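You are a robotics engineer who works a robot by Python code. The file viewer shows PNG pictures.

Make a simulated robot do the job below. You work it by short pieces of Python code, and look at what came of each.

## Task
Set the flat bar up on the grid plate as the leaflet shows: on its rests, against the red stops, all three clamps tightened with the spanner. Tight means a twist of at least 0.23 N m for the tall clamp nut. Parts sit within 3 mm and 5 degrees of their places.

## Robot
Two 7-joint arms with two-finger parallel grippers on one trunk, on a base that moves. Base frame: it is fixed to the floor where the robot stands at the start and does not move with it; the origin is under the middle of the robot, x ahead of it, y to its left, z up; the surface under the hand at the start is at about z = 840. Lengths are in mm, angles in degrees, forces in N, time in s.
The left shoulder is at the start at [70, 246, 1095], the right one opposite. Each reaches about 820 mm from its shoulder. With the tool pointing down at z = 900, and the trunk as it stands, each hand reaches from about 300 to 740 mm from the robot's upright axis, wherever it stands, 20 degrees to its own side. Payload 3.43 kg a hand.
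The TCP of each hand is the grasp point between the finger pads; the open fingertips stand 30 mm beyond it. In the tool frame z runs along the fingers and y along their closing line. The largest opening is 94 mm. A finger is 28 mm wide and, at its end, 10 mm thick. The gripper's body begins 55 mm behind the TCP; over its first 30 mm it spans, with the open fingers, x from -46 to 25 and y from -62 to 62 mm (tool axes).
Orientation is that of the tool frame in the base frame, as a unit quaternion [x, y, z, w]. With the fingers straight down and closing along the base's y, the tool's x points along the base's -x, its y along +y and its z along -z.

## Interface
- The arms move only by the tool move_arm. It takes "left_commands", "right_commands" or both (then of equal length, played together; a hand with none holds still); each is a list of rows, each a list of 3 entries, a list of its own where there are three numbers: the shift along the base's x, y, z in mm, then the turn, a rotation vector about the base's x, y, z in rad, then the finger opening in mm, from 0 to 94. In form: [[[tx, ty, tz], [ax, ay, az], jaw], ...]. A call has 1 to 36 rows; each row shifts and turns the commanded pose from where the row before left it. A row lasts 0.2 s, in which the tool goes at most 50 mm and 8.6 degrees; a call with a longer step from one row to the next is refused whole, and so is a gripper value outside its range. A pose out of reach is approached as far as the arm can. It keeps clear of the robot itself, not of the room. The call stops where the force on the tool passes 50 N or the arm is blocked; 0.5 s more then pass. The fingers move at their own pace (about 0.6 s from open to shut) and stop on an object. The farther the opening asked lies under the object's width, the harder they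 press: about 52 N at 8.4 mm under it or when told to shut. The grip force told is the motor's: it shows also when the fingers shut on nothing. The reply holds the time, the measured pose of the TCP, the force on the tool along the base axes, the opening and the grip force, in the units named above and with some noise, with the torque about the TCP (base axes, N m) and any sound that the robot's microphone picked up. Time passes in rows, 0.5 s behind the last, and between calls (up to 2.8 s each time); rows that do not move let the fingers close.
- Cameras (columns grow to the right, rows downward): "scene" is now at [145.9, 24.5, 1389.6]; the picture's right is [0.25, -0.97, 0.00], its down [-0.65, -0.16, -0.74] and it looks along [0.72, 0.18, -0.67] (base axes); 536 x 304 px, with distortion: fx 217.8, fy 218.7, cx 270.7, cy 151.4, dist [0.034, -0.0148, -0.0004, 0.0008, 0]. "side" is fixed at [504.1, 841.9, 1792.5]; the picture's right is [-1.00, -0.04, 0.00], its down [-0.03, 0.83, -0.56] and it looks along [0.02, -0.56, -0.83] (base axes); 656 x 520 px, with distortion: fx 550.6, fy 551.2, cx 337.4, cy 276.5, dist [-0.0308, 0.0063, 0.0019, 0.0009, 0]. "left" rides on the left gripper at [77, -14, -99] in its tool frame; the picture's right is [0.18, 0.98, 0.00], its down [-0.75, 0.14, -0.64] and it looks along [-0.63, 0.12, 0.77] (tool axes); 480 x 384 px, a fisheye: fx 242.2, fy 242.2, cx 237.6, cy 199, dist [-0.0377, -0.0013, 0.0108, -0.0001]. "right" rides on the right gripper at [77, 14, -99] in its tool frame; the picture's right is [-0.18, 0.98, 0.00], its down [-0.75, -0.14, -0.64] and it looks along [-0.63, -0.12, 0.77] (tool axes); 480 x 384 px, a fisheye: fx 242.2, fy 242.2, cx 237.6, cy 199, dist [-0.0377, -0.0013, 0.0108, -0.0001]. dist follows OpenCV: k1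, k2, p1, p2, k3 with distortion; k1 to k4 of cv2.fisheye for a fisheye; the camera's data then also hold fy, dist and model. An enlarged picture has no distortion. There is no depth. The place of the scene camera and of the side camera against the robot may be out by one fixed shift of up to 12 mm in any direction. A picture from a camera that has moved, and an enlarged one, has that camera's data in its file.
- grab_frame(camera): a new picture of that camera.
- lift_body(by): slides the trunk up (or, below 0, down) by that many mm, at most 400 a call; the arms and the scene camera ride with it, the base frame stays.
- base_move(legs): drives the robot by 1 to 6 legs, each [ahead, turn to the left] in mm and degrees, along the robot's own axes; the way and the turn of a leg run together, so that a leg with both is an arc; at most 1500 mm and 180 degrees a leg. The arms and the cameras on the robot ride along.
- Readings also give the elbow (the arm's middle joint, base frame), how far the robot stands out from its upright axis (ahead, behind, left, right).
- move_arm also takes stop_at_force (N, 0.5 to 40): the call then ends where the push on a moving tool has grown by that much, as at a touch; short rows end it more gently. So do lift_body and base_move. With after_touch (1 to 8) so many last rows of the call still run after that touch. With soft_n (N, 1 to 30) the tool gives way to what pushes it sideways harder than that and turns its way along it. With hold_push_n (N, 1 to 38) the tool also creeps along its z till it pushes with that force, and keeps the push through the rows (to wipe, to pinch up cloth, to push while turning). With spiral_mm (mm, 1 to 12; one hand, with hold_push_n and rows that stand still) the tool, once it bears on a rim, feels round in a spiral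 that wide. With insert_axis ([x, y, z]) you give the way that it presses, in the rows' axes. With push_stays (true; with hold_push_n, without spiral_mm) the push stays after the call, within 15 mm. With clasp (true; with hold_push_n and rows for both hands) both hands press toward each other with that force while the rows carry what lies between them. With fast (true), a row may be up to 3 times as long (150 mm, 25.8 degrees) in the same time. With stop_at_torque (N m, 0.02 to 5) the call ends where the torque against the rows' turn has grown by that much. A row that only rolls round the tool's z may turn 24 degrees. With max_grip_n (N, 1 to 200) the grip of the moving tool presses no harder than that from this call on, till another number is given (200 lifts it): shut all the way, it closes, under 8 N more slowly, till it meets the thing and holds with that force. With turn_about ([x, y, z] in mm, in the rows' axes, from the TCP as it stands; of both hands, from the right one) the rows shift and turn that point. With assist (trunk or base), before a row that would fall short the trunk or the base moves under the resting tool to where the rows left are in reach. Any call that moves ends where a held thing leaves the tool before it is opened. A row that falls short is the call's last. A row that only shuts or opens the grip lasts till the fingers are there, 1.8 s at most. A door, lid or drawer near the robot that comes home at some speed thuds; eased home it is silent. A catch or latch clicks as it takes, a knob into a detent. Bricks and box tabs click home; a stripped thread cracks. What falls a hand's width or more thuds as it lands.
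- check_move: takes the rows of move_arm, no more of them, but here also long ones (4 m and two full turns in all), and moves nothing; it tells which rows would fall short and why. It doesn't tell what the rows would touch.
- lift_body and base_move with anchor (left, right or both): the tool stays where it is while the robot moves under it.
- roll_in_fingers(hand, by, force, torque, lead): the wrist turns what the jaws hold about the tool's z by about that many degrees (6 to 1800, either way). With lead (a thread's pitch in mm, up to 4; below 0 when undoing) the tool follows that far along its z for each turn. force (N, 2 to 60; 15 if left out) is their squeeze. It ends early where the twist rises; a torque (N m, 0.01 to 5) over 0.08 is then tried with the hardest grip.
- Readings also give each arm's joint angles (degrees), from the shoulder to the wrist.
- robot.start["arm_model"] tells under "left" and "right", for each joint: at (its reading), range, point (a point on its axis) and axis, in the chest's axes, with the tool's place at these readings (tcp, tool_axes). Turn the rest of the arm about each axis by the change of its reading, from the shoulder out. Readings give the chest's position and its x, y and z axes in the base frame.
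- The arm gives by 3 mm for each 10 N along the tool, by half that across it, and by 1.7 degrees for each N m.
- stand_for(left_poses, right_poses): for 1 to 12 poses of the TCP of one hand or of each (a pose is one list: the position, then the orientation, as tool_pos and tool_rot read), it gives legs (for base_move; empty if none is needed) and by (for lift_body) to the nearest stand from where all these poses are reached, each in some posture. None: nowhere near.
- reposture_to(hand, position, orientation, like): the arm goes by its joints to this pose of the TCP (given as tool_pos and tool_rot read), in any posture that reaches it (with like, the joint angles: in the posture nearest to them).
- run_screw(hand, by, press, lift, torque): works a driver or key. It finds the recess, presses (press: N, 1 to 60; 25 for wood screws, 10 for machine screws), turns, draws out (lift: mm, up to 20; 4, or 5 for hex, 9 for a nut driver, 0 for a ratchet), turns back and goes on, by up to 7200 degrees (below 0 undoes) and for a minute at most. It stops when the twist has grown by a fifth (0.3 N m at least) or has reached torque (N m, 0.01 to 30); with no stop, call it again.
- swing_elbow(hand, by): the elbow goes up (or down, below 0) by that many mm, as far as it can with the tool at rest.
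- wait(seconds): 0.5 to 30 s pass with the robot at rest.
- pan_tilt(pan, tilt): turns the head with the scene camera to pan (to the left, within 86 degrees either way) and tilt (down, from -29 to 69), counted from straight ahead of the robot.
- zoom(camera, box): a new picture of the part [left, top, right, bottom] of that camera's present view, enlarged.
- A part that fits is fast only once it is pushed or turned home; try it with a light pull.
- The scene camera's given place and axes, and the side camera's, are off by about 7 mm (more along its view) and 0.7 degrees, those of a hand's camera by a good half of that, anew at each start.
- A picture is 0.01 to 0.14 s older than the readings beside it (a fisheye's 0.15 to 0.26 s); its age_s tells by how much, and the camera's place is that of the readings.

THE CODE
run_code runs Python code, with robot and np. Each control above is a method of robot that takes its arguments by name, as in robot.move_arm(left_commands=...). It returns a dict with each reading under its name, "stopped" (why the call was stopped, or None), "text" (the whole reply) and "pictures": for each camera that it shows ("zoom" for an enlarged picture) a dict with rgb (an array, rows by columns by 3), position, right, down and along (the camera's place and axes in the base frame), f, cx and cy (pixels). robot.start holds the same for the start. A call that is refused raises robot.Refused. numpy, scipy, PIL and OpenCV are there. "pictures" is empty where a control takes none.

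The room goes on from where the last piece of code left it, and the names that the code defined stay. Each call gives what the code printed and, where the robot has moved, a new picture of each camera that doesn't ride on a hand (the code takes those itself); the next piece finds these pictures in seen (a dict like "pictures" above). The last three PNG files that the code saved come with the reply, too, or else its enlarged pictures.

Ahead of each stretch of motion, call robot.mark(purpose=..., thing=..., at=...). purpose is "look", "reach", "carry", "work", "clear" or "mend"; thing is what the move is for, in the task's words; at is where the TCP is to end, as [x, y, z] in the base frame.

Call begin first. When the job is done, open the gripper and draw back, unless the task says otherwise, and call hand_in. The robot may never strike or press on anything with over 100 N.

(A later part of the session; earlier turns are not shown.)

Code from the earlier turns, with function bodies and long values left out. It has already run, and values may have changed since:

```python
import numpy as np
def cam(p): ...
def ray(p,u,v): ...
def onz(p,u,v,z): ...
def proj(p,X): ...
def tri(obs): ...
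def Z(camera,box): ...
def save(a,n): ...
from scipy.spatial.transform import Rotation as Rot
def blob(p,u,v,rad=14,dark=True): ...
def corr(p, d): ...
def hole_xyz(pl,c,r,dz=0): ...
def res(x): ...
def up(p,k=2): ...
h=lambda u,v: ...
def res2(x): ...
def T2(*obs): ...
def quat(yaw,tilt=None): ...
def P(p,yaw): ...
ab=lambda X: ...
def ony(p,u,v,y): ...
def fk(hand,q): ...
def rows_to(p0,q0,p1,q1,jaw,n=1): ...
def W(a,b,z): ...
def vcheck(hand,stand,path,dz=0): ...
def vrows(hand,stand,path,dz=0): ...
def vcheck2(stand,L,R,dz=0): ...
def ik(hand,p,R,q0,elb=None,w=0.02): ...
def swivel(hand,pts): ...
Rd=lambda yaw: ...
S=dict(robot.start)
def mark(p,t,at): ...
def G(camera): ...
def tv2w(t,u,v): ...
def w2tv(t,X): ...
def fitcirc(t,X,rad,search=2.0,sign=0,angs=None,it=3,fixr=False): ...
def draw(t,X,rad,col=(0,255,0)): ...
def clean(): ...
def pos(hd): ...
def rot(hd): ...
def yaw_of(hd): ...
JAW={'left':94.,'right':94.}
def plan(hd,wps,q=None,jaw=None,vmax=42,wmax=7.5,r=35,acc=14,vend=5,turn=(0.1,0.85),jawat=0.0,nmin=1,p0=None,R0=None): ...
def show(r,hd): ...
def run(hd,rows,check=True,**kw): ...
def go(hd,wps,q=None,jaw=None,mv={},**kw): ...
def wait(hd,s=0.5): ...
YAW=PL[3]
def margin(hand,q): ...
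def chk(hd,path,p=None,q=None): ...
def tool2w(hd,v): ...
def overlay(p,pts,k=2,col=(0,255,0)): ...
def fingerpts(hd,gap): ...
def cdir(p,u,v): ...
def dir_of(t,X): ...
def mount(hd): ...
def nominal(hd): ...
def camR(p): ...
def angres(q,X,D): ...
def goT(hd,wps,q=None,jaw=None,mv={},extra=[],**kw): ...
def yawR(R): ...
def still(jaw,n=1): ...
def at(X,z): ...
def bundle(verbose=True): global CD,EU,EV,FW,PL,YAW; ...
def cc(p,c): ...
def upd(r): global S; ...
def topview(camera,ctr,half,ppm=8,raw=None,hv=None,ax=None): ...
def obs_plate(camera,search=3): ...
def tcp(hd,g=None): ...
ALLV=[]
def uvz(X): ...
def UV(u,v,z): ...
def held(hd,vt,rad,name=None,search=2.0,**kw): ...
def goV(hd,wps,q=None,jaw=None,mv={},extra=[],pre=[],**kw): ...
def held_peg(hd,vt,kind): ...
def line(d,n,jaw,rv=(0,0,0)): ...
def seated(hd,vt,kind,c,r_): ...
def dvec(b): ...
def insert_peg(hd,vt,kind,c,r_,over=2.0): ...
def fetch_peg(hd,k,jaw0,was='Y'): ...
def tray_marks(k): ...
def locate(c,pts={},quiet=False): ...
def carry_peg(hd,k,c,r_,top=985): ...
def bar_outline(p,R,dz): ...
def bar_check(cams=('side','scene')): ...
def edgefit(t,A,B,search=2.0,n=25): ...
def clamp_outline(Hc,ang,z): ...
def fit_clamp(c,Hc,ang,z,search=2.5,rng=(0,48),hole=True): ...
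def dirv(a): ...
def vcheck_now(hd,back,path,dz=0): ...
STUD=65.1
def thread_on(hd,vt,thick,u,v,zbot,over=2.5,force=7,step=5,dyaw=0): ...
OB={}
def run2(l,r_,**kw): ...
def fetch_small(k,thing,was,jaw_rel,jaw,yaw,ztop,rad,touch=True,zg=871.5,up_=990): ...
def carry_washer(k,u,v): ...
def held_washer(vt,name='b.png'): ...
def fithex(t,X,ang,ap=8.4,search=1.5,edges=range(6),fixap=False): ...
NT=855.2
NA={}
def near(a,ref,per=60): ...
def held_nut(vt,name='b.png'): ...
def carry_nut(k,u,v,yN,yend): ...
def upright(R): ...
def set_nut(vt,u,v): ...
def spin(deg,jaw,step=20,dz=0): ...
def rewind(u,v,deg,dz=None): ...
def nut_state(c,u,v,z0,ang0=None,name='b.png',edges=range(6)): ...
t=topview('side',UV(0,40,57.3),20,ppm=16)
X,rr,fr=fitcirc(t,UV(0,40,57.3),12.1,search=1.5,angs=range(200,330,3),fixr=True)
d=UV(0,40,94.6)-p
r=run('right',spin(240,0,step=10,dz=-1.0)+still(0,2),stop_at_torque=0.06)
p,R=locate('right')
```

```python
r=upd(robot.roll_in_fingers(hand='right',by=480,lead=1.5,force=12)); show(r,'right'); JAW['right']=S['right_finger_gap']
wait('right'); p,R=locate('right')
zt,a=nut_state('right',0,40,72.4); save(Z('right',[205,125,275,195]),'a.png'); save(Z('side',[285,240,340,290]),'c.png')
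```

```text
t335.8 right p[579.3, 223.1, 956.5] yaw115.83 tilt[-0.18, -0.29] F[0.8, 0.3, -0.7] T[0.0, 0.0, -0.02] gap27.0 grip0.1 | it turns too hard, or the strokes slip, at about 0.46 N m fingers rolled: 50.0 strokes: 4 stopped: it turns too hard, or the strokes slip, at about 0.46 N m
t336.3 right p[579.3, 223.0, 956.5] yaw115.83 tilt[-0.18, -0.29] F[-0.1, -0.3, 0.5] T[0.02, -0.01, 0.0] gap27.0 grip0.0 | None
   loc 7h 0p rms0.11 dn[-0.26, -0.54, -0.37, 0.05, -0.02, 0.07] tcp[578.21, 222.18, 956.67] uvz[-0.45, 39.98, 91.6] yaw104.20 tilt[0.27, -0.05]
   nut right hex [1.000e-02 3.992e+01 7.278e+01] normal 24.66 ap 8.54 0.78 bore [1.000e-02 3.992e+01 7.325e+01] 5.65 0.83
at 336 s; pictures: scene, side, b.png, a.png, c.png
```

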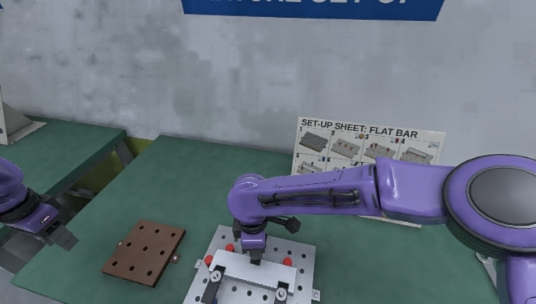

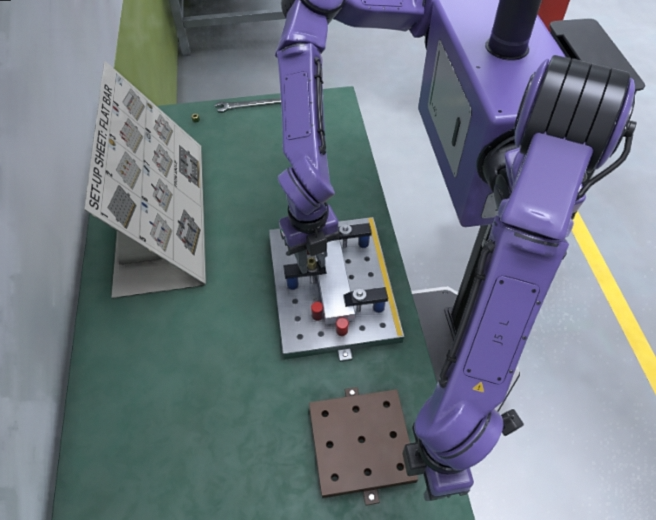

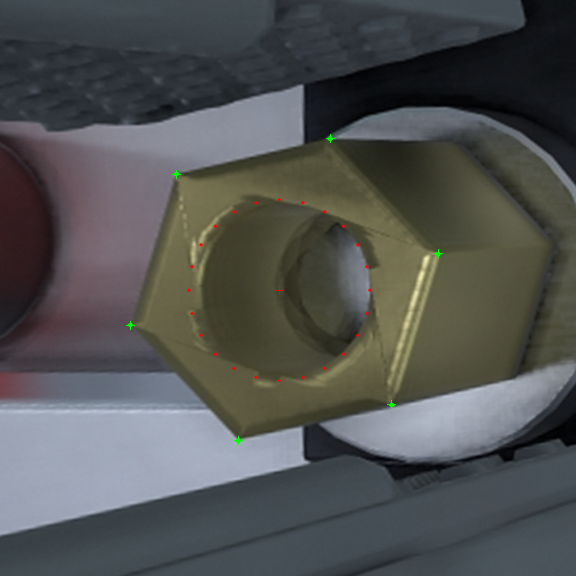

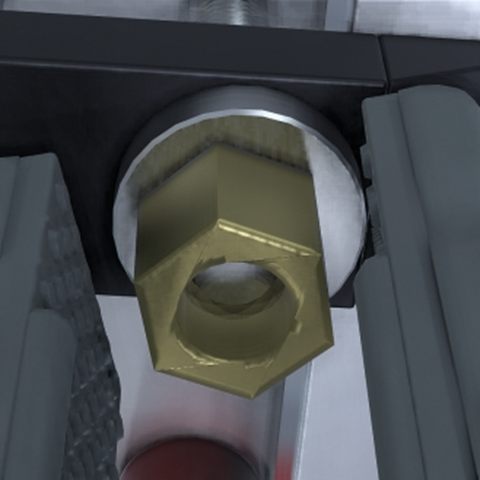

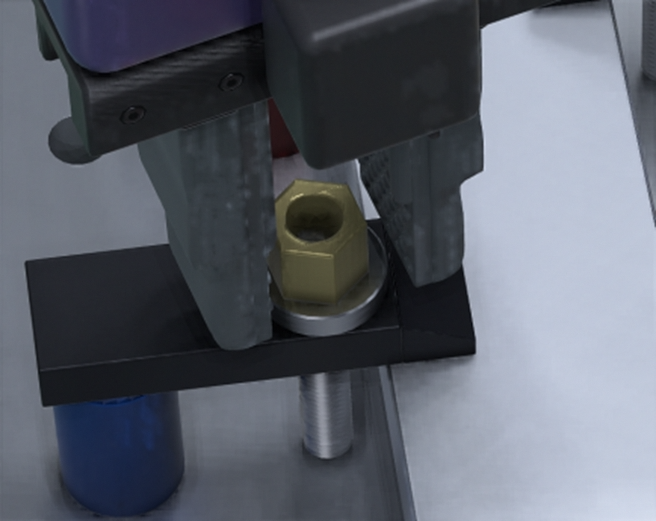

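```python
p,R=tcp('right'); mark('mend','nut',p)
d=UV(0,40,92)-p
run('right',[[d.tolist(),(upright(R)+[0,0,np.radians(near(a-90,yawR(R))-yawR(R))]).tolist(),27.]]+still(0)+still(0,2),max_grip_n=200)
for dg in (8,20,20):
    r=run('right',spin(-dg,0,step=5,dz=dg/240)+still(0,3))
wait('right'); p,R=locate('right'); zt,a=nut_state('right',0,40,73,yawR(R)+30,edges=(0,2,3,5))
```

```text
t337.4 right p[579.5, 222.2, 956.8] yaw114.65 tilt[-0.19, 0.12] F[-1.1, 2.8, -0.2] T[-0.01, -0.1, 0.16] gap15.9 grip51.8 | None right joints allow a turn about the tool's z of: [90.0, -190.0]
t338.5 right p[579.4, 222.1, 956.8] yaw122.10 tilt[-0.2, 0.11] F[-1.3, 2.1, 2.5] T[0.0, -0.12, -0.31] gap15.9 grip51.9 | None right joints allow a turn about the tool's z of: [100.0, -190.0]
t340.0 right p[579.2, 222.0, 956.9] yaw142.08 tilt[-0.36, 0.0] F[-2.5, 3.7, 3.4] T[0.08, -0.04, -0.1] gap15.9 grip52.2 | None right joints allow a turn about the tool's z of: [120.0, -170.0]
t341.5 right p[579.1, 221.8, 956.9] yaw162.64 tilt[-0.23, 0.03] F[-3.3, 0.4, 0.4] T[0.05, 0.05, -0.06] gap15.9 grip52.0 | None right joints allow a turn about the tool's z of: [140.0, -150.0]
t342.0 right p[579.1, 221.8, 956.9] yaw162.64 tilt[-0.34, 0.05] F[-2.4, -0.8, -0.1] T[0.08, 0.03, -0.05] gap15.9 grip51.8 | None
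   loc 11h 0p rms0.23 dn[0.25, 0.61, -0.32, -0.03, 0.03, 0.0] tcp[577.89, 221.79, 957.43] uvz[-0.13, 39.59, 92.36] yaw151.01 tilt[-0.01, -0.27]
   nut right hex [5.000e-02 3.996e+01 7.302e+01] normal 12.59 ap 8.49 0.67 bore [-5.000e-02  4.004e+01  7.331e+01] 5.58 0.74
at 342 s; pictures: scene, side, b.png
```

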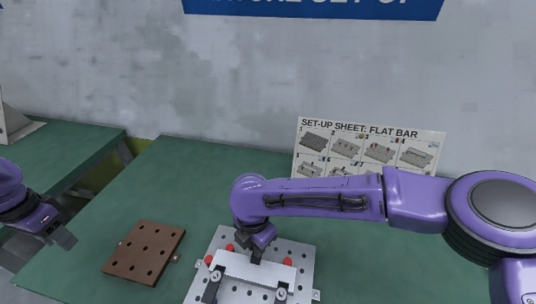

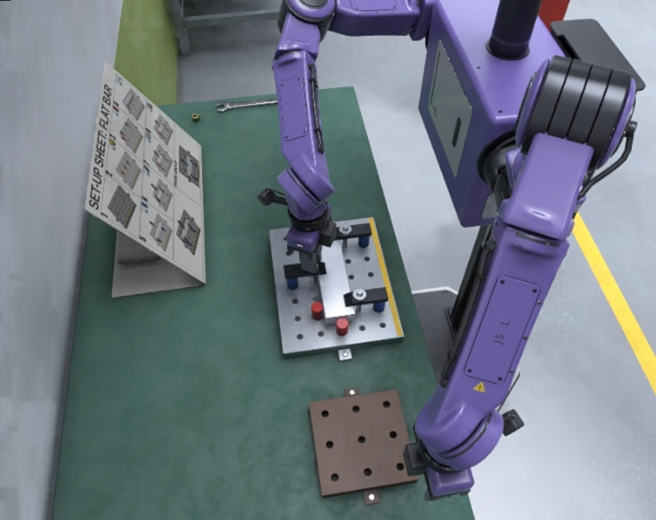

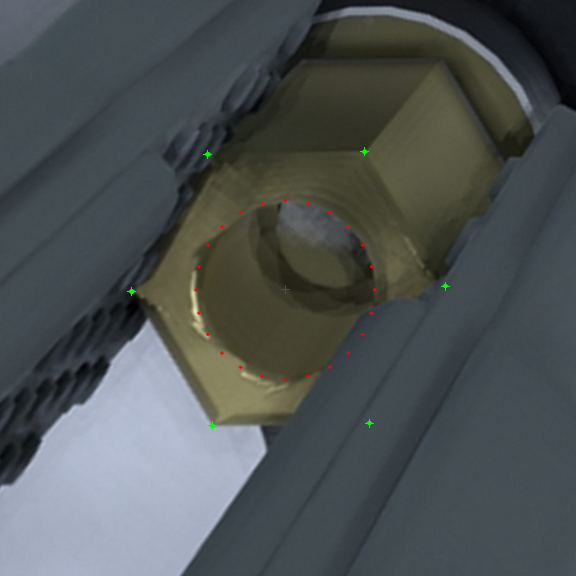

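```python
NANG={(0,40):12.6}
mark('clear','nut',UV(0,40,130)); run('right',still(30))
yN=near(NA['nutA']-90,YAW+15); print(yN)
p,R=fetch_small('nutA','nut','nut',None,32,yN,NT,5.3,touch=False,zg=874,up_=1005)
t=topview('right',at(OB['nutA'],NT),20,ppm=14); X,a,ap,fr=fithex(t,at(OB['nutA'],NT),NA['nutA']); print(X.round(2),a,ap,fr); save(t['ov'],'b.png')
```

```text
t342.9 right p[580.4, 222.8, 956.8] yaw162.75 tilt[-0.34, 0.05] F[-0.3, -0.4, 0.2] T[0.02, -0.02, 0.0] gap29.9 grip0.1 | None right joints allow a turn about the tool's z of: [140.0, -150.0]
17.999944832263452
t349.5 right p[920.1, -289.1, 877.4] yaw17.72 tilt[-0.21, -0.15] F[0.2, -0.1, 0.0] T[0.0, 0.01, -0.04] gap31.7 grip0.1 | None right joints allow a turn about the tool's z of: [170.0, -190.0]
t350.0 right p[920.1, -289.0, 877.1] yaw17.72 tilt[-0.19, -0.26] F[0.0, -1.1, 0.8] T[0.01, -0.01, -0.02] gap31.7 grip0.1 | None
   loc 0h 1p rms0.26 dn[-1.2, 0.05, 0.36, -0.0, -0.03, -0.0] tcp[919.66, -290.0, 877.15] uvz[569.99, 271.31, 12.08] yaw6.15 tilt[0.24, -0.02]
   off [ 1.52 -0.44 -3.15]
[ 921.17 -290.35  855.2 ] -11.852841751905432 8.444473337961226 0.8333333333333334
at 350 s; pictures: scene, side, b.png
```

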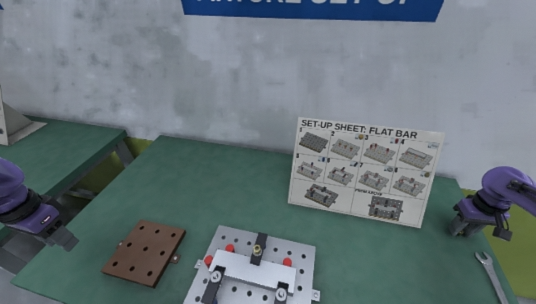

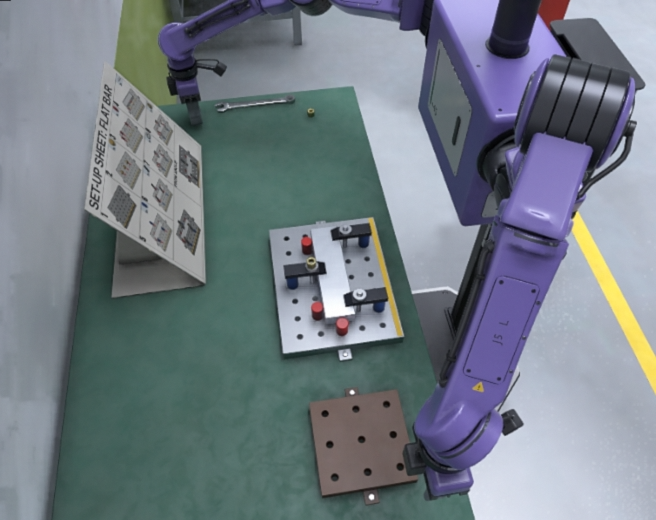

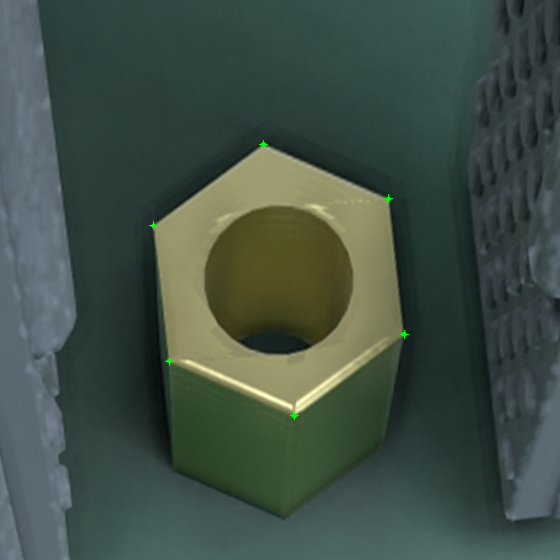

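```python
def plan_yaw(hd,wps,dyaw,jaw=None,**kw):
    p,R=tcp(hd); rv0=upright(R)
    # plan with a stand-in turn, then scale it
    k=max(1.0,abs(dyaw)/170); kw=dict(kw); kw['wmax']=kw.get('wmax',8.4)/k
    q=(Rot.from_euler('z',dyaw/k,degrees=True)*R).as_quat()
    rows=plan(hd,wps,q,jaw,p0=p,R0=R,**kw)
    for r_ in rows: r_[1]=(np.array(r_[1])*k).tolist()
    rows[0][1]=(np.array(rows[0][1])+rv0).tolist()
    return rows
def carry_nut(k,u,v,yN,yend):
    p,R=tcp('right'); g=at(OB[k],874.5); mark('reach','nut',g)
    run('right',line(g-p,1,32,rv=[0,0,np.radians(yN-yawR(R))])+still(0))
    p,R=locate('right',pts={k:(at(OB[k],NT),5.3)}); vt=R.inv().apply(at(OB[k],NT)-p); print('   vt',vt.round(2))
    mark('carry','nut',UV(u,v,STUD+32))
    hov=UV(u,v,STUD+6.5+15+vt[2])
    rows=plan_yaw('right',[at(p,1000),at(hov,1000),hov],yend-yawR(R),r=35,vend=3,acc=11,turn=(0.05,0.95),vmax=36); print(len(rows))
    run('right',rows)
    wait('right'); p,R=locate('right'); vt=held_nut(vt); print('   nut at',uvz(p+R.apply(vt)).round(2)); return vt
def held_nut(vt,name='b.png'):
    p,R=tcp('right'); X0=p+R.apply(vt); y=yawR(R); t=topview('right',X0,18,ppm=16,ax=(dirv(y-90),dirv(y)))
    X,a,ap,fr=fithex(t,X0,y+30,ap=8.47,search=1.5,edges=(0,2,3,5))
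    X2,r2,f2=fitcirc(t,X,5.35,search=0.5)
    print('   nut hex',R.inv().apply(X-p).round(2),'ang',round(a-y-30,2),'ap',round(ap,2),round(fr,2),'bore',R.inv().apply(X2-p).round(2),round(r2,2),round(f2,2))
    save(draw(t,X2,r2,(255,0,0)),name); return R.inv().apply((X+X2)/2-p)
vt=carry_nut('nutA',-80,-40,yN,YAW+230); save(G('right'),'a.png')
```

```text
t350.7 right p[921.6, -289.8, 874.1] yaw18.30 tilt[0.04, -0.23] F[-1.3, -1.1, 1.7] T[-0.01, 0.0, -0.01] gap16.0 grip52.4 | None right joints allow a turn about the tool's z of: [170.0, -190.0]
   loc 0h 1p rms0.11 dn[-0.41, 0.15, 0.48, -0.0, -0.01, -0.0] tcp[920.86, -290.42, 874.12] uvz[570.65, 272.4, 9.05] yaw6.68 tilt[0.17, -0.16]
   vt [-0.37 -0.06 18.92]
33
t357.8 right p[485.8, 284.3, 968.8] yaw-118.41 tilt[-0.16, 0.04] F[-0.2, -0.3, -0.3] T[0.0, 0.02, 0.01] gap16.0 grip52.2 | None right joints allow a turn about the tool's z of: [90.0, -80.0]
t358.3 right p[485.8, 284.3, 968.9] yaw-118.41 tilt[-0.16, 0.04] F[0.3, 0.8, -0.2] T[0.01, 0.01, 0.04] gap16.0 grip52.1 | None
   loc 8h 0p rms0.26 dn[0.91, 0.86, -0.07, 0.01, 0.04, -0.07] tcp[484.59, 284.47, 970.14] uvz[-80.32, -39.17, 105.06] yaw-130.07 tilt[-0.07, -0.19]
   nut hex [-0.75  0.08 18.92] ang -0.05 ap 8.05 0.72 bore [-0.42 -0.12 18.92] 5.43 0.98
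   nut at [-79.91 -39.63  86.14]
at 358 s; pictures: scene, side, b.png, a.png
```

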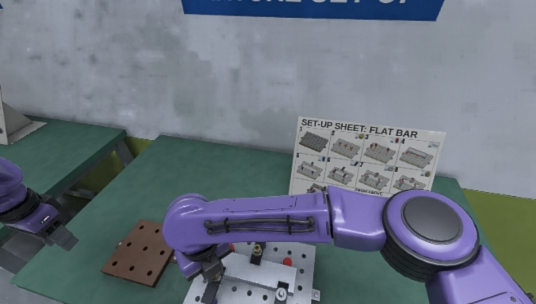

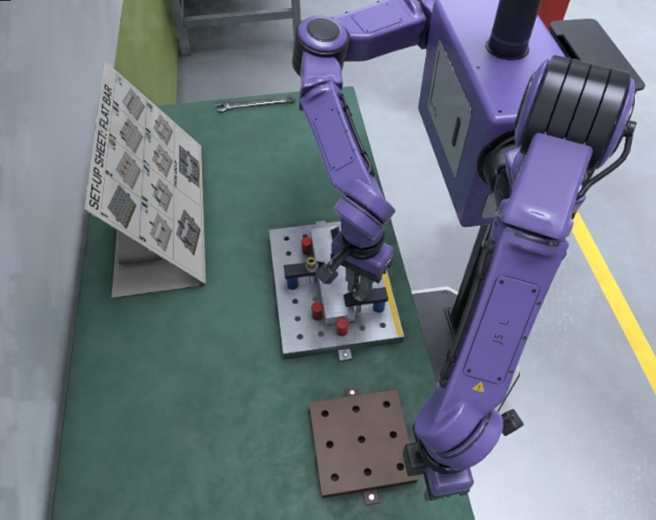

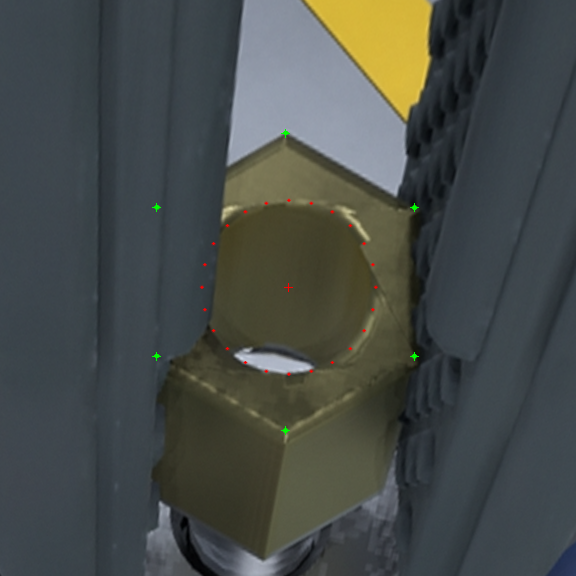

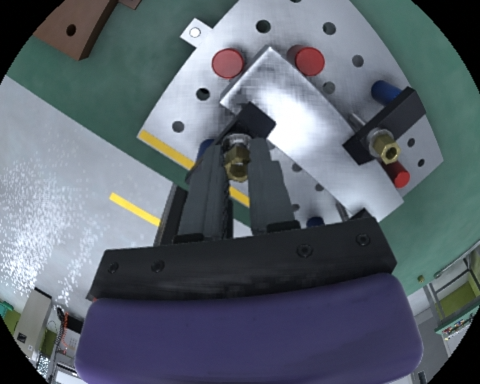

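```python
vt=np.array([-0.4,-0.1,18.92])
print(S['right_joint angles'],S['right_elbow'],swivel('right',fk('right',S['right_joint angles'])[2]))
dn_=[[[0,0,-7],[0,0,0],0]]
for dg in (80,100,120,180,230): print(dg,robot.check_move(right_commands=dn_+spin(dg,0))['text'][:260])
for dg in (40,60,80): print(-dg,robot.check_move(right_commands=dn_+spin(-dg,0))['text'][:260])
```

```text
[94.7, -18.1, 79.8, 82.0, -55.2, -94.6, -102.9] [571.7, -34.4, 1220.4] 78.47785502752045
80 every row is in reach
100 every row is in reach
120 every row is in reach
180 every row is in reach
230 every row is in reach
-40 every row is in reach
-60 every row is in reach
-80 every row is in reach
at 358 s; pictures: scene, side
```

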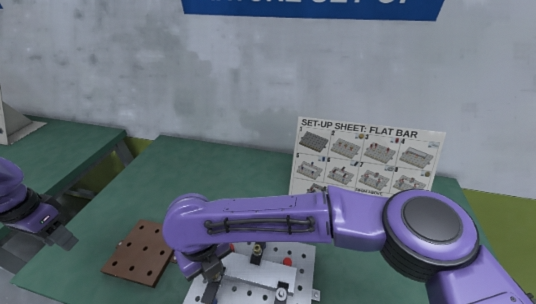

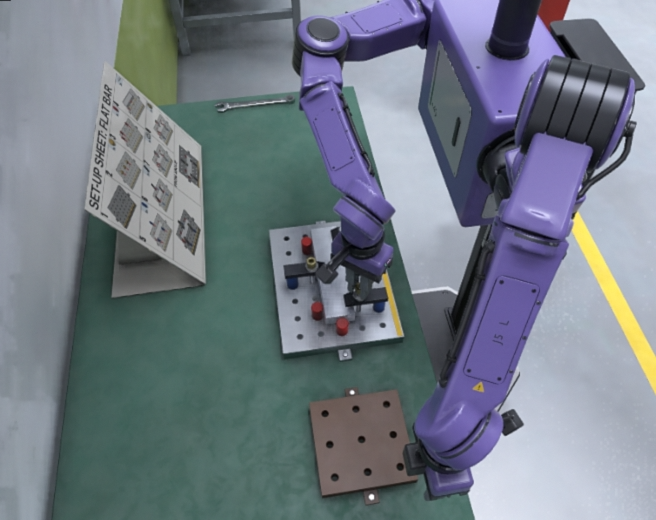

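```python
def start_nut(vt,u,v,deg):
    b0=set_nut(vt,u,v)
    assert b0[2]<64.8 and np.hypot(b0[0]-u,b0[1]-v)<0.9
    p,R=tcp('right'); mark('work','nut',p-[0,0,1])
    r=run('right',still(0,2)+spin(deg,0),hold_push_n=4,stop_at_torque=0.15,turn_about=R.apply([vt[0],vt[1],0]).tolist())
    assert not r['stopped']
    F=np.array(S['right_ft_force'])
    r=run('right',line(F*[0.15,0.15,0.3]+[0,0,1.3],2,0)+still(0,3))
    p,R=locate('right'); b=uvz(p+R.apply(vt+[0,0,15])); print('   bottom',b.round(2),'sank',round(b0[2]-b[2],2)); return b0,b
b0,b1=start_nut(vt,-80,-40,220); save(Z('right',[205,125,275,195]),'a.png')
```

```text
corr 0.08 -0.49 bottom 71.1
t360.4 right p[484.5, 283.1, 963.0] yaw-118.41 tilt[0.24, 0.27] F[-1.1, 1.8, 0.4] T[0.01, 0.04, 0.05] gap16.0 grip52.1 | stopped in row 8 (right hand): the force on the tool changed by as much as was asked; the commanded pose now lies on the row's line, as far along as the tool got right joints allow a turn about the tool's z of: [80.0, -80.0] stopped in row 8 (right hand): the force on the tool changed by as much as was asked; the commanded pose now lies on the row's line, as far along as the tool got
t360.9 right p[484.5, 283.1, 963.0] yaw-118.41 tilt[0.24, 0.27] F[-1.6, 2.7, 0.2] T[-0.01, 0.07, 0.0] gap16.0 grip51.8 | None
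   loc 8h 0p rms0.35 dn[0.61, 0.16, -0.84, 0.08, 0.02, 0.03] tcp[484.23, 284.48, 964.68] uvz[-80.4, -39.52, 99.6] yaw-130.06 tilt[-0.18, 0.2]
   nut bottom at [-80.27 -39.74  65.68]
Traceback (most recent call last):
  File "code90", line 11, in <module>
    b0,b1=start_nut(vt,-80,-40,220); save(Z('right',[205,125,275,195]),'a.png')
          ~~~~~~~~~^^^^^^^^^^^^^^^^
  File "code90", line 4, in start_nut
    assert b0[2]<64.8 and np.hypot(b0[0]-u,b0[1]-v)<0.9
           ^^^^^^^^^^^^^^^^^^^^^^^^^^^^^^^^^^^^^^^^^^^^
AssertionError
at 361 s; pictures: scene, side, 1627_zoom.png, 1628_zoom.png, 1629_zoom.png
```

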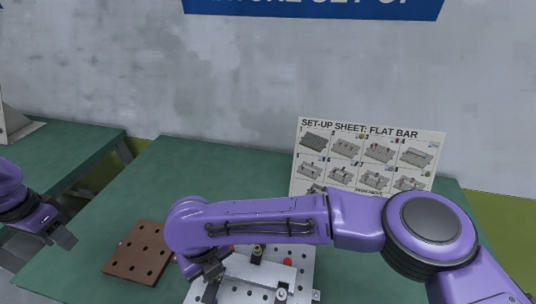

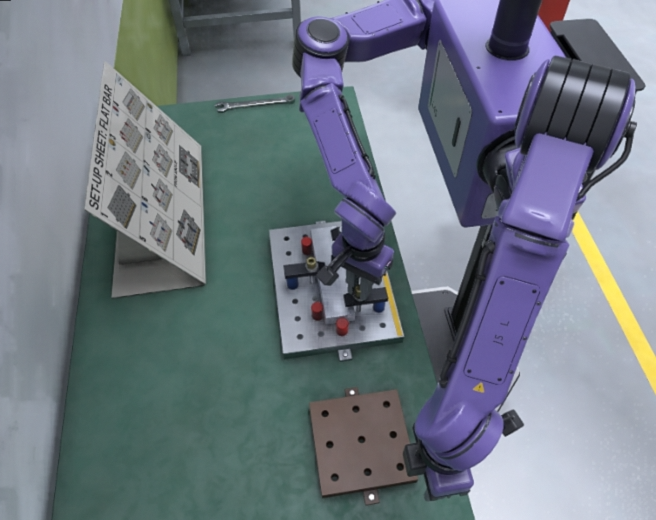

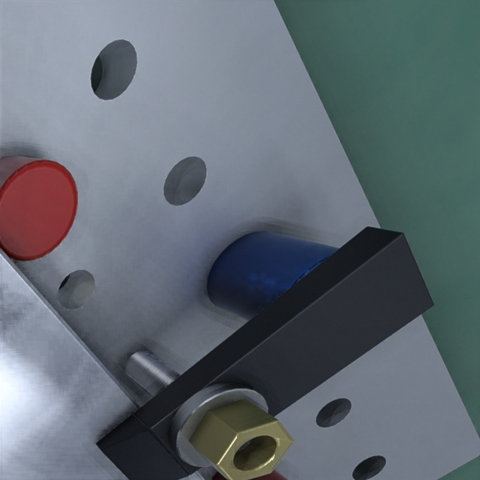

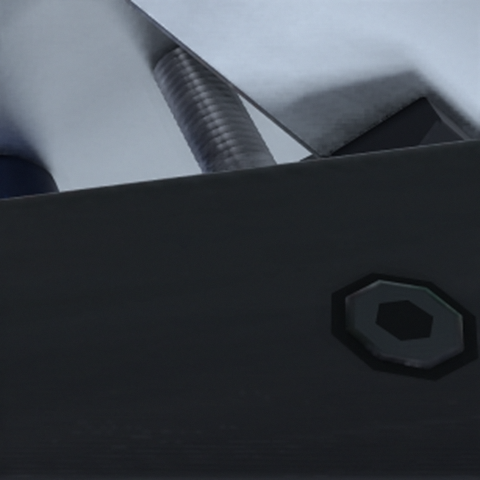

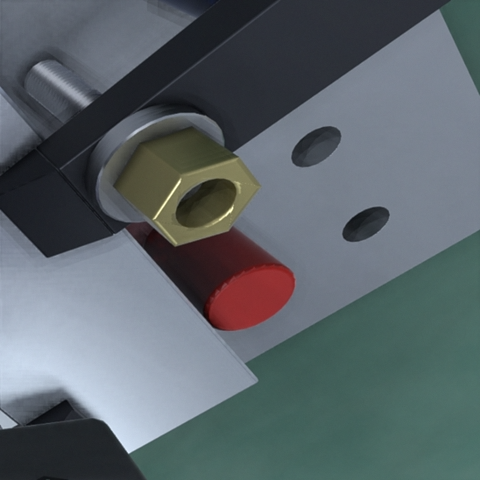

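```python
F=np.array(S['right_ft_force']); mark('work','nut',UV(-80,-40,98.5))
r=run('right',line(F*[0.15,0.15,0]+[0,0,-0.6],1,0)+still(0,5),hold_push_n=4)
wait('right'); p,R=locate('right'); zt,a=nut_state('right',-80,-40,79.3,yawR(R)+30,edges=(0,2,3,5)); vt=R.inv().apply(UV(-80,-40,zt)-p); print(vt)
```

```text
t362.3 right p[484.5, 283.1, 963.0] yaw-118.41 tilt[0.24, 0.27] F[-0.6, 2.2, 3.1] T[-0.03, 0.05, 0.01] gap16.0 grip52.2 | None right joints allow a turn about the tool's z of: [80.0, -80.0]
t362.9 right p[484.5, 283.1, 963.0] yaw-118.41 tilt[0.24, 0.27] F[-1.0, 1.0, 3.3] T[-0.01, 0.03, 0.0] gap16.0 grip51.5 | None
   loc 8h 0p rms0.36 dn[0.65, 0.03, -0.85, 0.08, 0.02, 0.03] tcp[484.22, 284.47, 964.68] uvz[-80.39, -39.53, 99.6] yaw-130.07 tilt[-0.2, 0.21]
   nut right hex [-79.86 -39.88  79.23] normal 30.28 ap 8.17 0.72 bore [-80.14 -40.12  78.85] 5.44 0.81
[-0.70170839 -0.11727641 20.37050905]
at 363 s; pictures: scene, side, b.png
```

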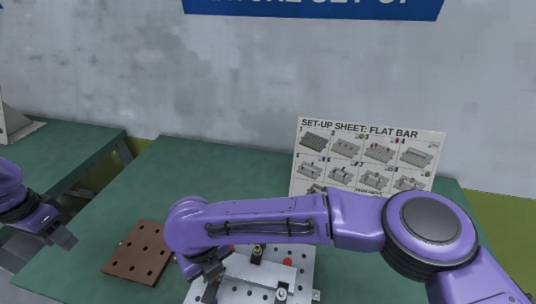

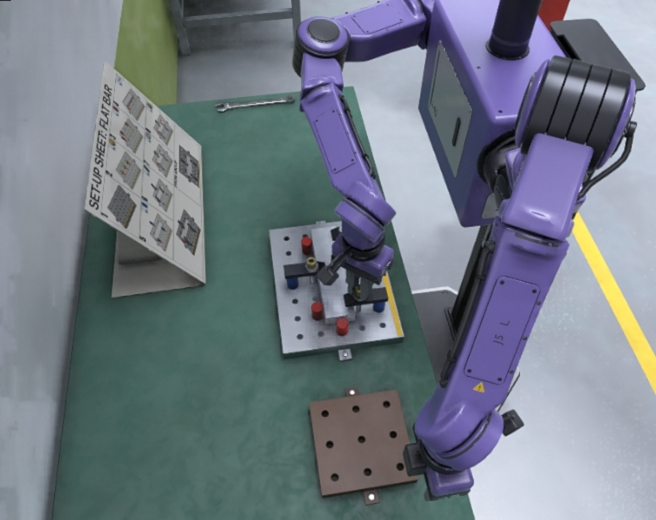

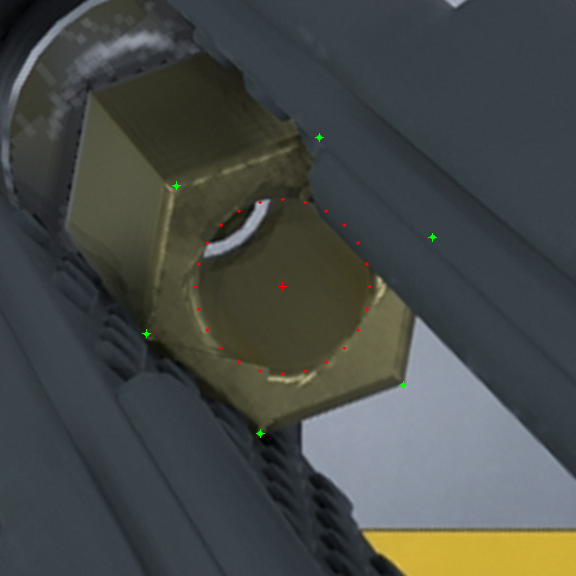

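```python
def first_turn(vt,u,v,deg):
    p,R=tcp('right'); z0=uvz(p)[2]; mark('work','nut',p-[0,0,1])
    r=run('right',spin(deg,0),hold_push_n=4,stop_at_torque=0.15,turn_about=R.apply([vt[0],vt[1],0]).tolist())
    assert not r['stopped']
    F=np.array(S['right_ft_force'])
    r=run('right',line(F*[0.15,0.15,0.3]+[0,0,1.3],2,0)+still(0,3))
    p,R=locate('right'); print('   sank',round(z0-uvz(p)[2],2))
    return nut_state('right',u,v,78.2,yawR(R)+30,edges=(0,2,3,5))
vt=np.array([-0.85,-0.12,20.6])
first_turn(vt,-80,-40,220); print(S['right_joint angles'])
```

```text
t365.2 right p[484.9, 284.0, 962.9] yaw89.60 tilt[0.16, -0.0] F[-1.5, 2.2, 1.0] T[0.03, -0.02, 0.0] gap16.0 grip52.0 | stopped in row 10 (right hand): the arm was blocked (arm near the robot's body); the commanded pose is now the measured one right joints allow a turn about the tool's z of: [0.0, -230.0] stops so far: 1 stopped in row 10 (right hand): the arm was blocked (arm near the robot's body); the commanded pose is now the measured one
Traceback (most recent call last):
  File "code92", line 11, in <module>
    first_turn(vt,-80,-40,220); print(S['right_joint angles'])
    ~~~~~~~~~~^^^^^^^^^^^^^^^^
  File "code92", line 5, in first_turn
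    assert not r['stopped']
           ^^^^^^^^^^^^^^^^
AssertionError
at 365 s; pictures: scene, side
```

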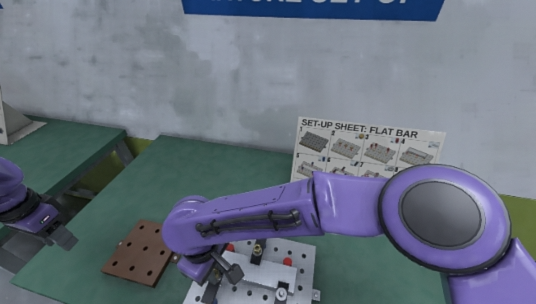

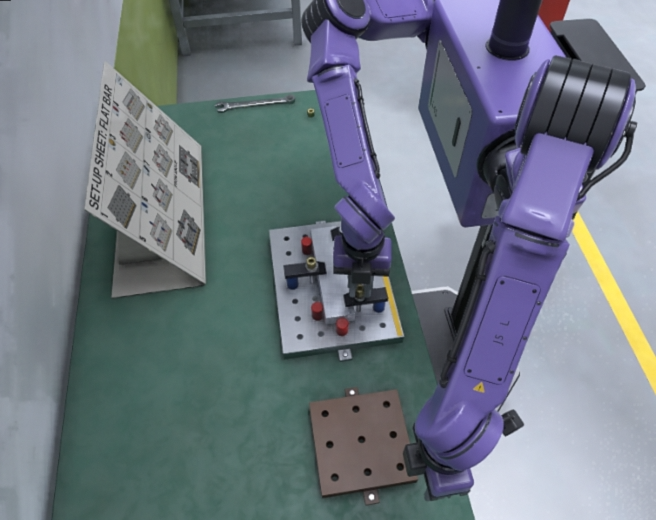

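```python
print(S['right_joint angles'])
F=np.array(S['right_ft_force']); mark('work','nut',UV(-80,-40,99))
r=run('right',line(F*[0.15,0.15,0.3]+[0,0,1.3],2,0)+still(0,3))
p,R=locate('right'); print(nut_state('right',-80,-40,78.3,yawR(R)+30,edges=(0,2,3,5)))
```

```text
[112.1, -23.2, 67.4, 82.1, -41.6, -75.3, 37.4]
t366.3 right p[484.9, 284.1, 962.9] yaw90.00 tilt[-0.08, -0.08] F[-3.3, -1.6, -4.6] T[0.02, -0.04, -0.03] gap16.0 grip52.0 | None right joints allow a turn about the tool's z of: [0.0, -230.0] stops so far: 1
   loc 9h 0p rms0.14 dn[-0.34, 0.01, -0.27, 0.02, -0.03, -0.02] tcp[483.77, 283.43, 964.05] uvz[-79.47, -40.18, 98.98] yaw78.24 tilt[0.16, -0.11]
   nut right hex [-80.01 -40.03  78.6 ] normal 0.17 ap 8.3 0.78 bore [-79.84 -39.6   78.31] 5.47 0.84
(np.float64(78.6), np.float64(0.17197975320137004))
at 366 s; pictures: scene, side, b.png
```

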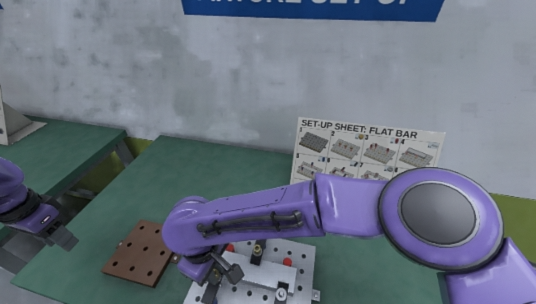

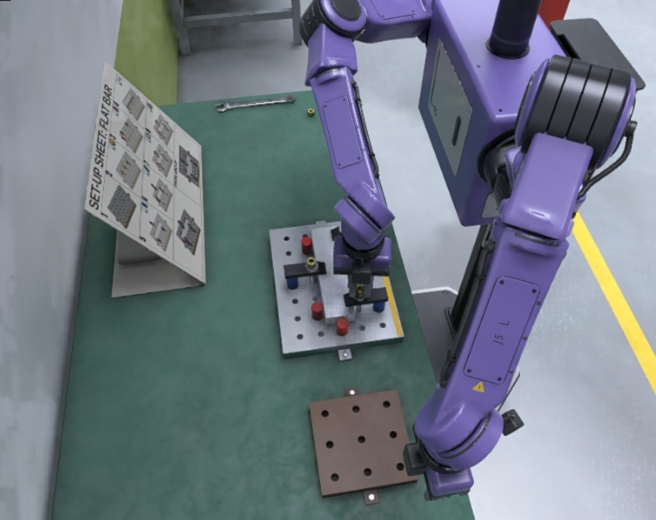

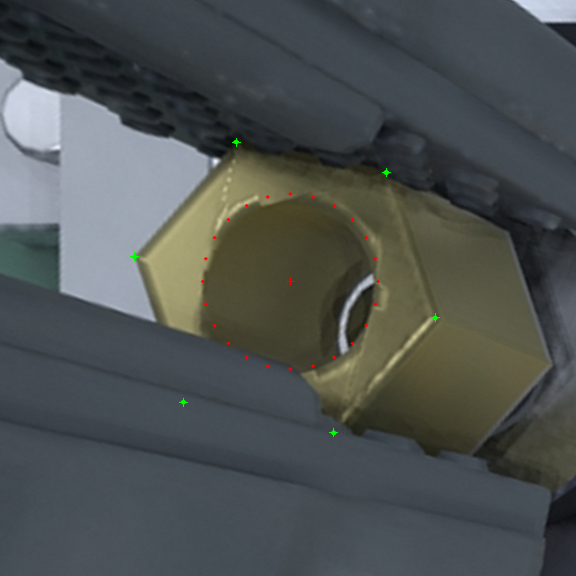

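```python
def stroke(u,v,back,fwd,step=20,tq=0.16,recentre=True):
    p,R=locate('right',quiet=True) if recentre else tcp('right')
    F=np.array(S['right_ft_force']); d=UV(u,v,0)-p; d[2]=0
    d=d+F*[0.12,0.12,0.3]
    rows=[[d.tolist(),upright(R).tolist(),27.]]+still(27)+spin(-back,27,step=24)+still(27)+still(0)
    if fwd: rows+=spin(fwd,0,step=step,dz=-1.5*fwd/360)+still(0,2)
    return run('right',rows,stop_at_torque=tq)
mark('work','nut',UV(-80,-40,93))
TOT=152
for back,fwd in [(180,155),(180,180),(180,180),(180,180),(180,180),(180,180)]:
    r=stroke(-80,-40,back,fwd)
    if r['stopped']: break
    TOT+=fwd
print(TOT,S['right_joint angles'])
p,R=locate('right'); print(nut_state('right',-80,-40,79-TOT/240,yawR(R)+30,edges=(0,2,3,5))); save(Z('right',[205,125,275,195]),'a.png')
```

```text
t371.5 right p[485.0, 284.1, 963.2] yaw114.75 tilt[-0.1, 0.47] F[0.7, -0.9, 0.5] T[-0.03, -0.05, 0.02] gap16.0 grip52.1 | None right joints allow a turn about the tool's z of: [20.0, -210.0] stops so far: 1
t376.7 right p[484.1, 282.9, 962.3] yaw114.65 tilt[-0.03, -0.25] F[0.8, -3.5, 0.6] T[0.04, -0.02, 0.0] gap16.0 grip51.6 | None right joints allow a turn about the tool's z of: [20.0, -210.0] stops so far: 1
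t382.1 right p[485.5, 284.0, 961.4] yaw114.40 tilt[-0.76, -0.33] F[-3.0, -7.6, 0.2] T[-0.02, 0.01, 0.04] gap16.1 grip51.7 | None right joints allow a turn about the tool's z of: [20.0, -210.0] stops so far: 1
t387.4 right p[484.7, 281.7, 961.9] yaw114.50 tilt[0.01, -0.41] F[1.5, -9.1, 1.6] T[-0.23, -0.06, 0.05] gap16.0 grip52.2 | None right joints allow a turn about the tool's z of: [20.0, -210.0] stops so far: 1
t392.7 right p[486.1, 281.9, 961.3] yaw114.49 tilt[-0.92, -0.36] F[2.4, -14.4, 1.2] T[-0.3, -0.07, 0.03] gap16.1 grip52.0 | None right joints allow a turn about the tool's z of: [20.0, -210.0] stops so far: 1
t397.9 right p[485.8, 280.2, 959.2] yaw114.91 tilt[-0.59, -0.71] F[3.4, -22.0, 2.4] T[-0.39, -0.17, 0.03] gap16.0 grip52.7 | None right joints allow a turn about the tool's z of: [30.0, -210.0] stops so far: 1
1207 [101.9, -20.7, 72.8, 80.8, -49.3, -85.3, 18.0]
   loc 5h 0p rms0.68 dn[-2.05, 0.34, -1.32, 0.03, 0.94, -1.63] tcp[485.87, 279.48, 959.43] uvz[-75.18, -38.93, 94.36] yaw105.17 tilt[0.6, -0.28]
   nut right hex [-79.95 -40.36  73.6 ] normal 26.68 ap 8.42 0.75 bore [-79.95 -40.39  73.63] 5.36 0.86
(np.float64(73.6), np.float64(26.681449436996303))
at 398 s; pictures: scene, side, b.png, a.png
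```

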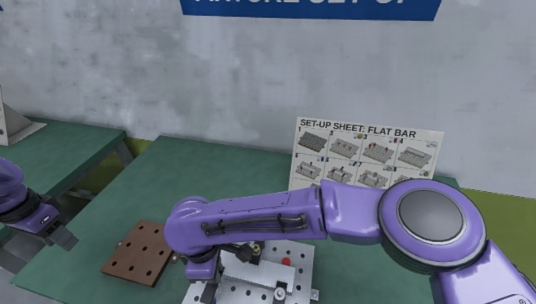

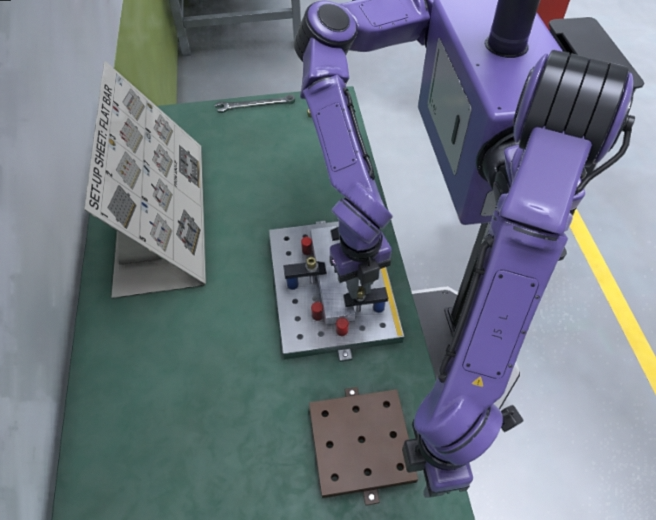

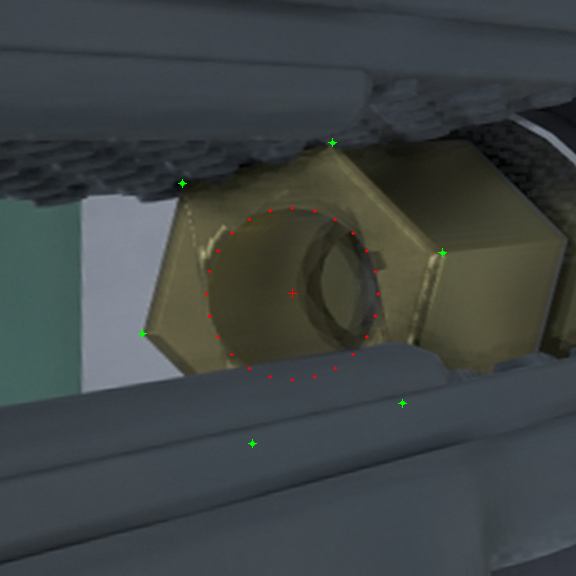

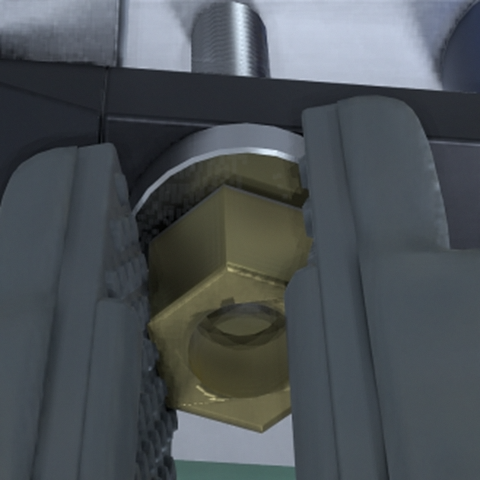

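```python
ALLV=[v for v in ALLV if v['t']<360]
print(S['robot x, y, heading'],S['chest position'],S['chest axes'])
F=np.array(S['right_ft_force']); mark('mend','nut',UV(-80,-40,94))
r=run('right',line(F*0.2,3,0)+still(0,3)); print(S['robot x, y, heading'],S['chest position'],S['chest axes'])
```

```text
[214.7, 24.4, 11.1] [218.1, 21.5, 1203.7] [[0.9811, 0.1937, 0.0001], [-0.1937, 0.9811, 0.0039], [0.0007, -0.0038, 1.0]]
t399.2 right p[485.8, 280.2, 959.2] yaw114.50 tilt[-0.43, -0.67] F[2.4, -12.4, -0.4] T[-0.44, -0.2, 0.04] gap16.0 grip51.6 | None right joints allow a turn about the tool's z of: [30.0, -210.0] stops so far: 1
[214.9, 24.4, 11.1] [218.2, 24.4, 1203.4] [[0.981, 0.1941, -0.0002], [-0.1941, 0.981, 0.002], [0.0006, -0.002, 1.0]]
at 399 s; pictures: scene, side
```

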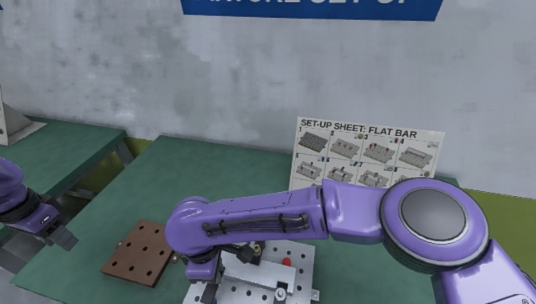

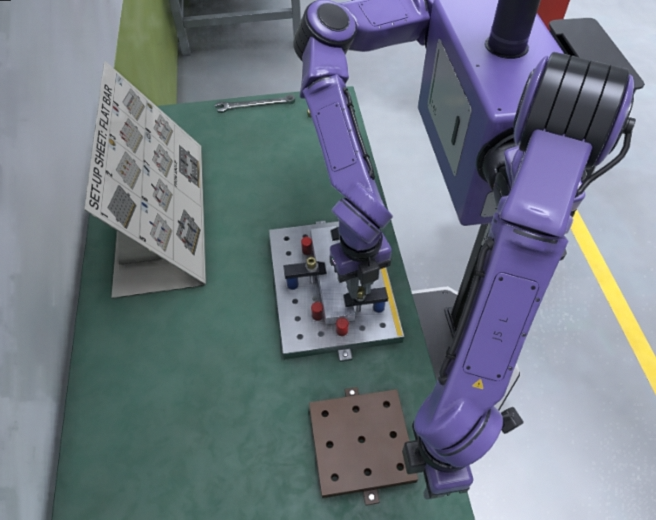

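```python
run('right',line([0.2,-1.5,0],1,30)+still(30,2)+spin(-180,30,step=24)+still(30))
wait('right'); p,R=locate('right'); zt,a=nut_state('right',-80,-40,73.8); print(a,(yawR(R)+90)%60)
locate('side',quiet=True); save(topview('side',UV(0,0,51.3),150,ppm=4,hv=110),'a.png')
```

```text
t402.0 right p[485.8, 283.8, 960.2] yaw-65.25 tilt[0.99, -0.36] F[0.0, 0.0, -0.7] T[-0.01, 0.0, 0.01] gap29.8 grip0.0 | None right joints allow a turn about the tool's z of: [210.0, -30.0] stops so far: 1
t402.5 right p[485.8, 283.7, 960.2] yaw-65.35 tilt[1.09, -0.43] F[0.2, 0.1, 0.8] T[0.01, -0.01, 0.0] gap29.8 grip0.1 | None stops so far: 1
   loc 8h 0p rms0.36 dn[-0.56, 0.23, -0.13, -0.0, -0.03, 0.01] tcp[485.24, 283.0, 960.95] uvz[-78.75, -38.83, 95.87] yaw-76.90 tilt[0.61, 0.99]
   nut right hex [-80.01 -39.91  73.76] normal 24.35 ap 8.55 0.76 bore [-80.03 -39.69  73.93] 5.6 0.81
24.34785571344177 24.72114765605872
at 402 s; pictures: scene, side, b.png, a.png
```

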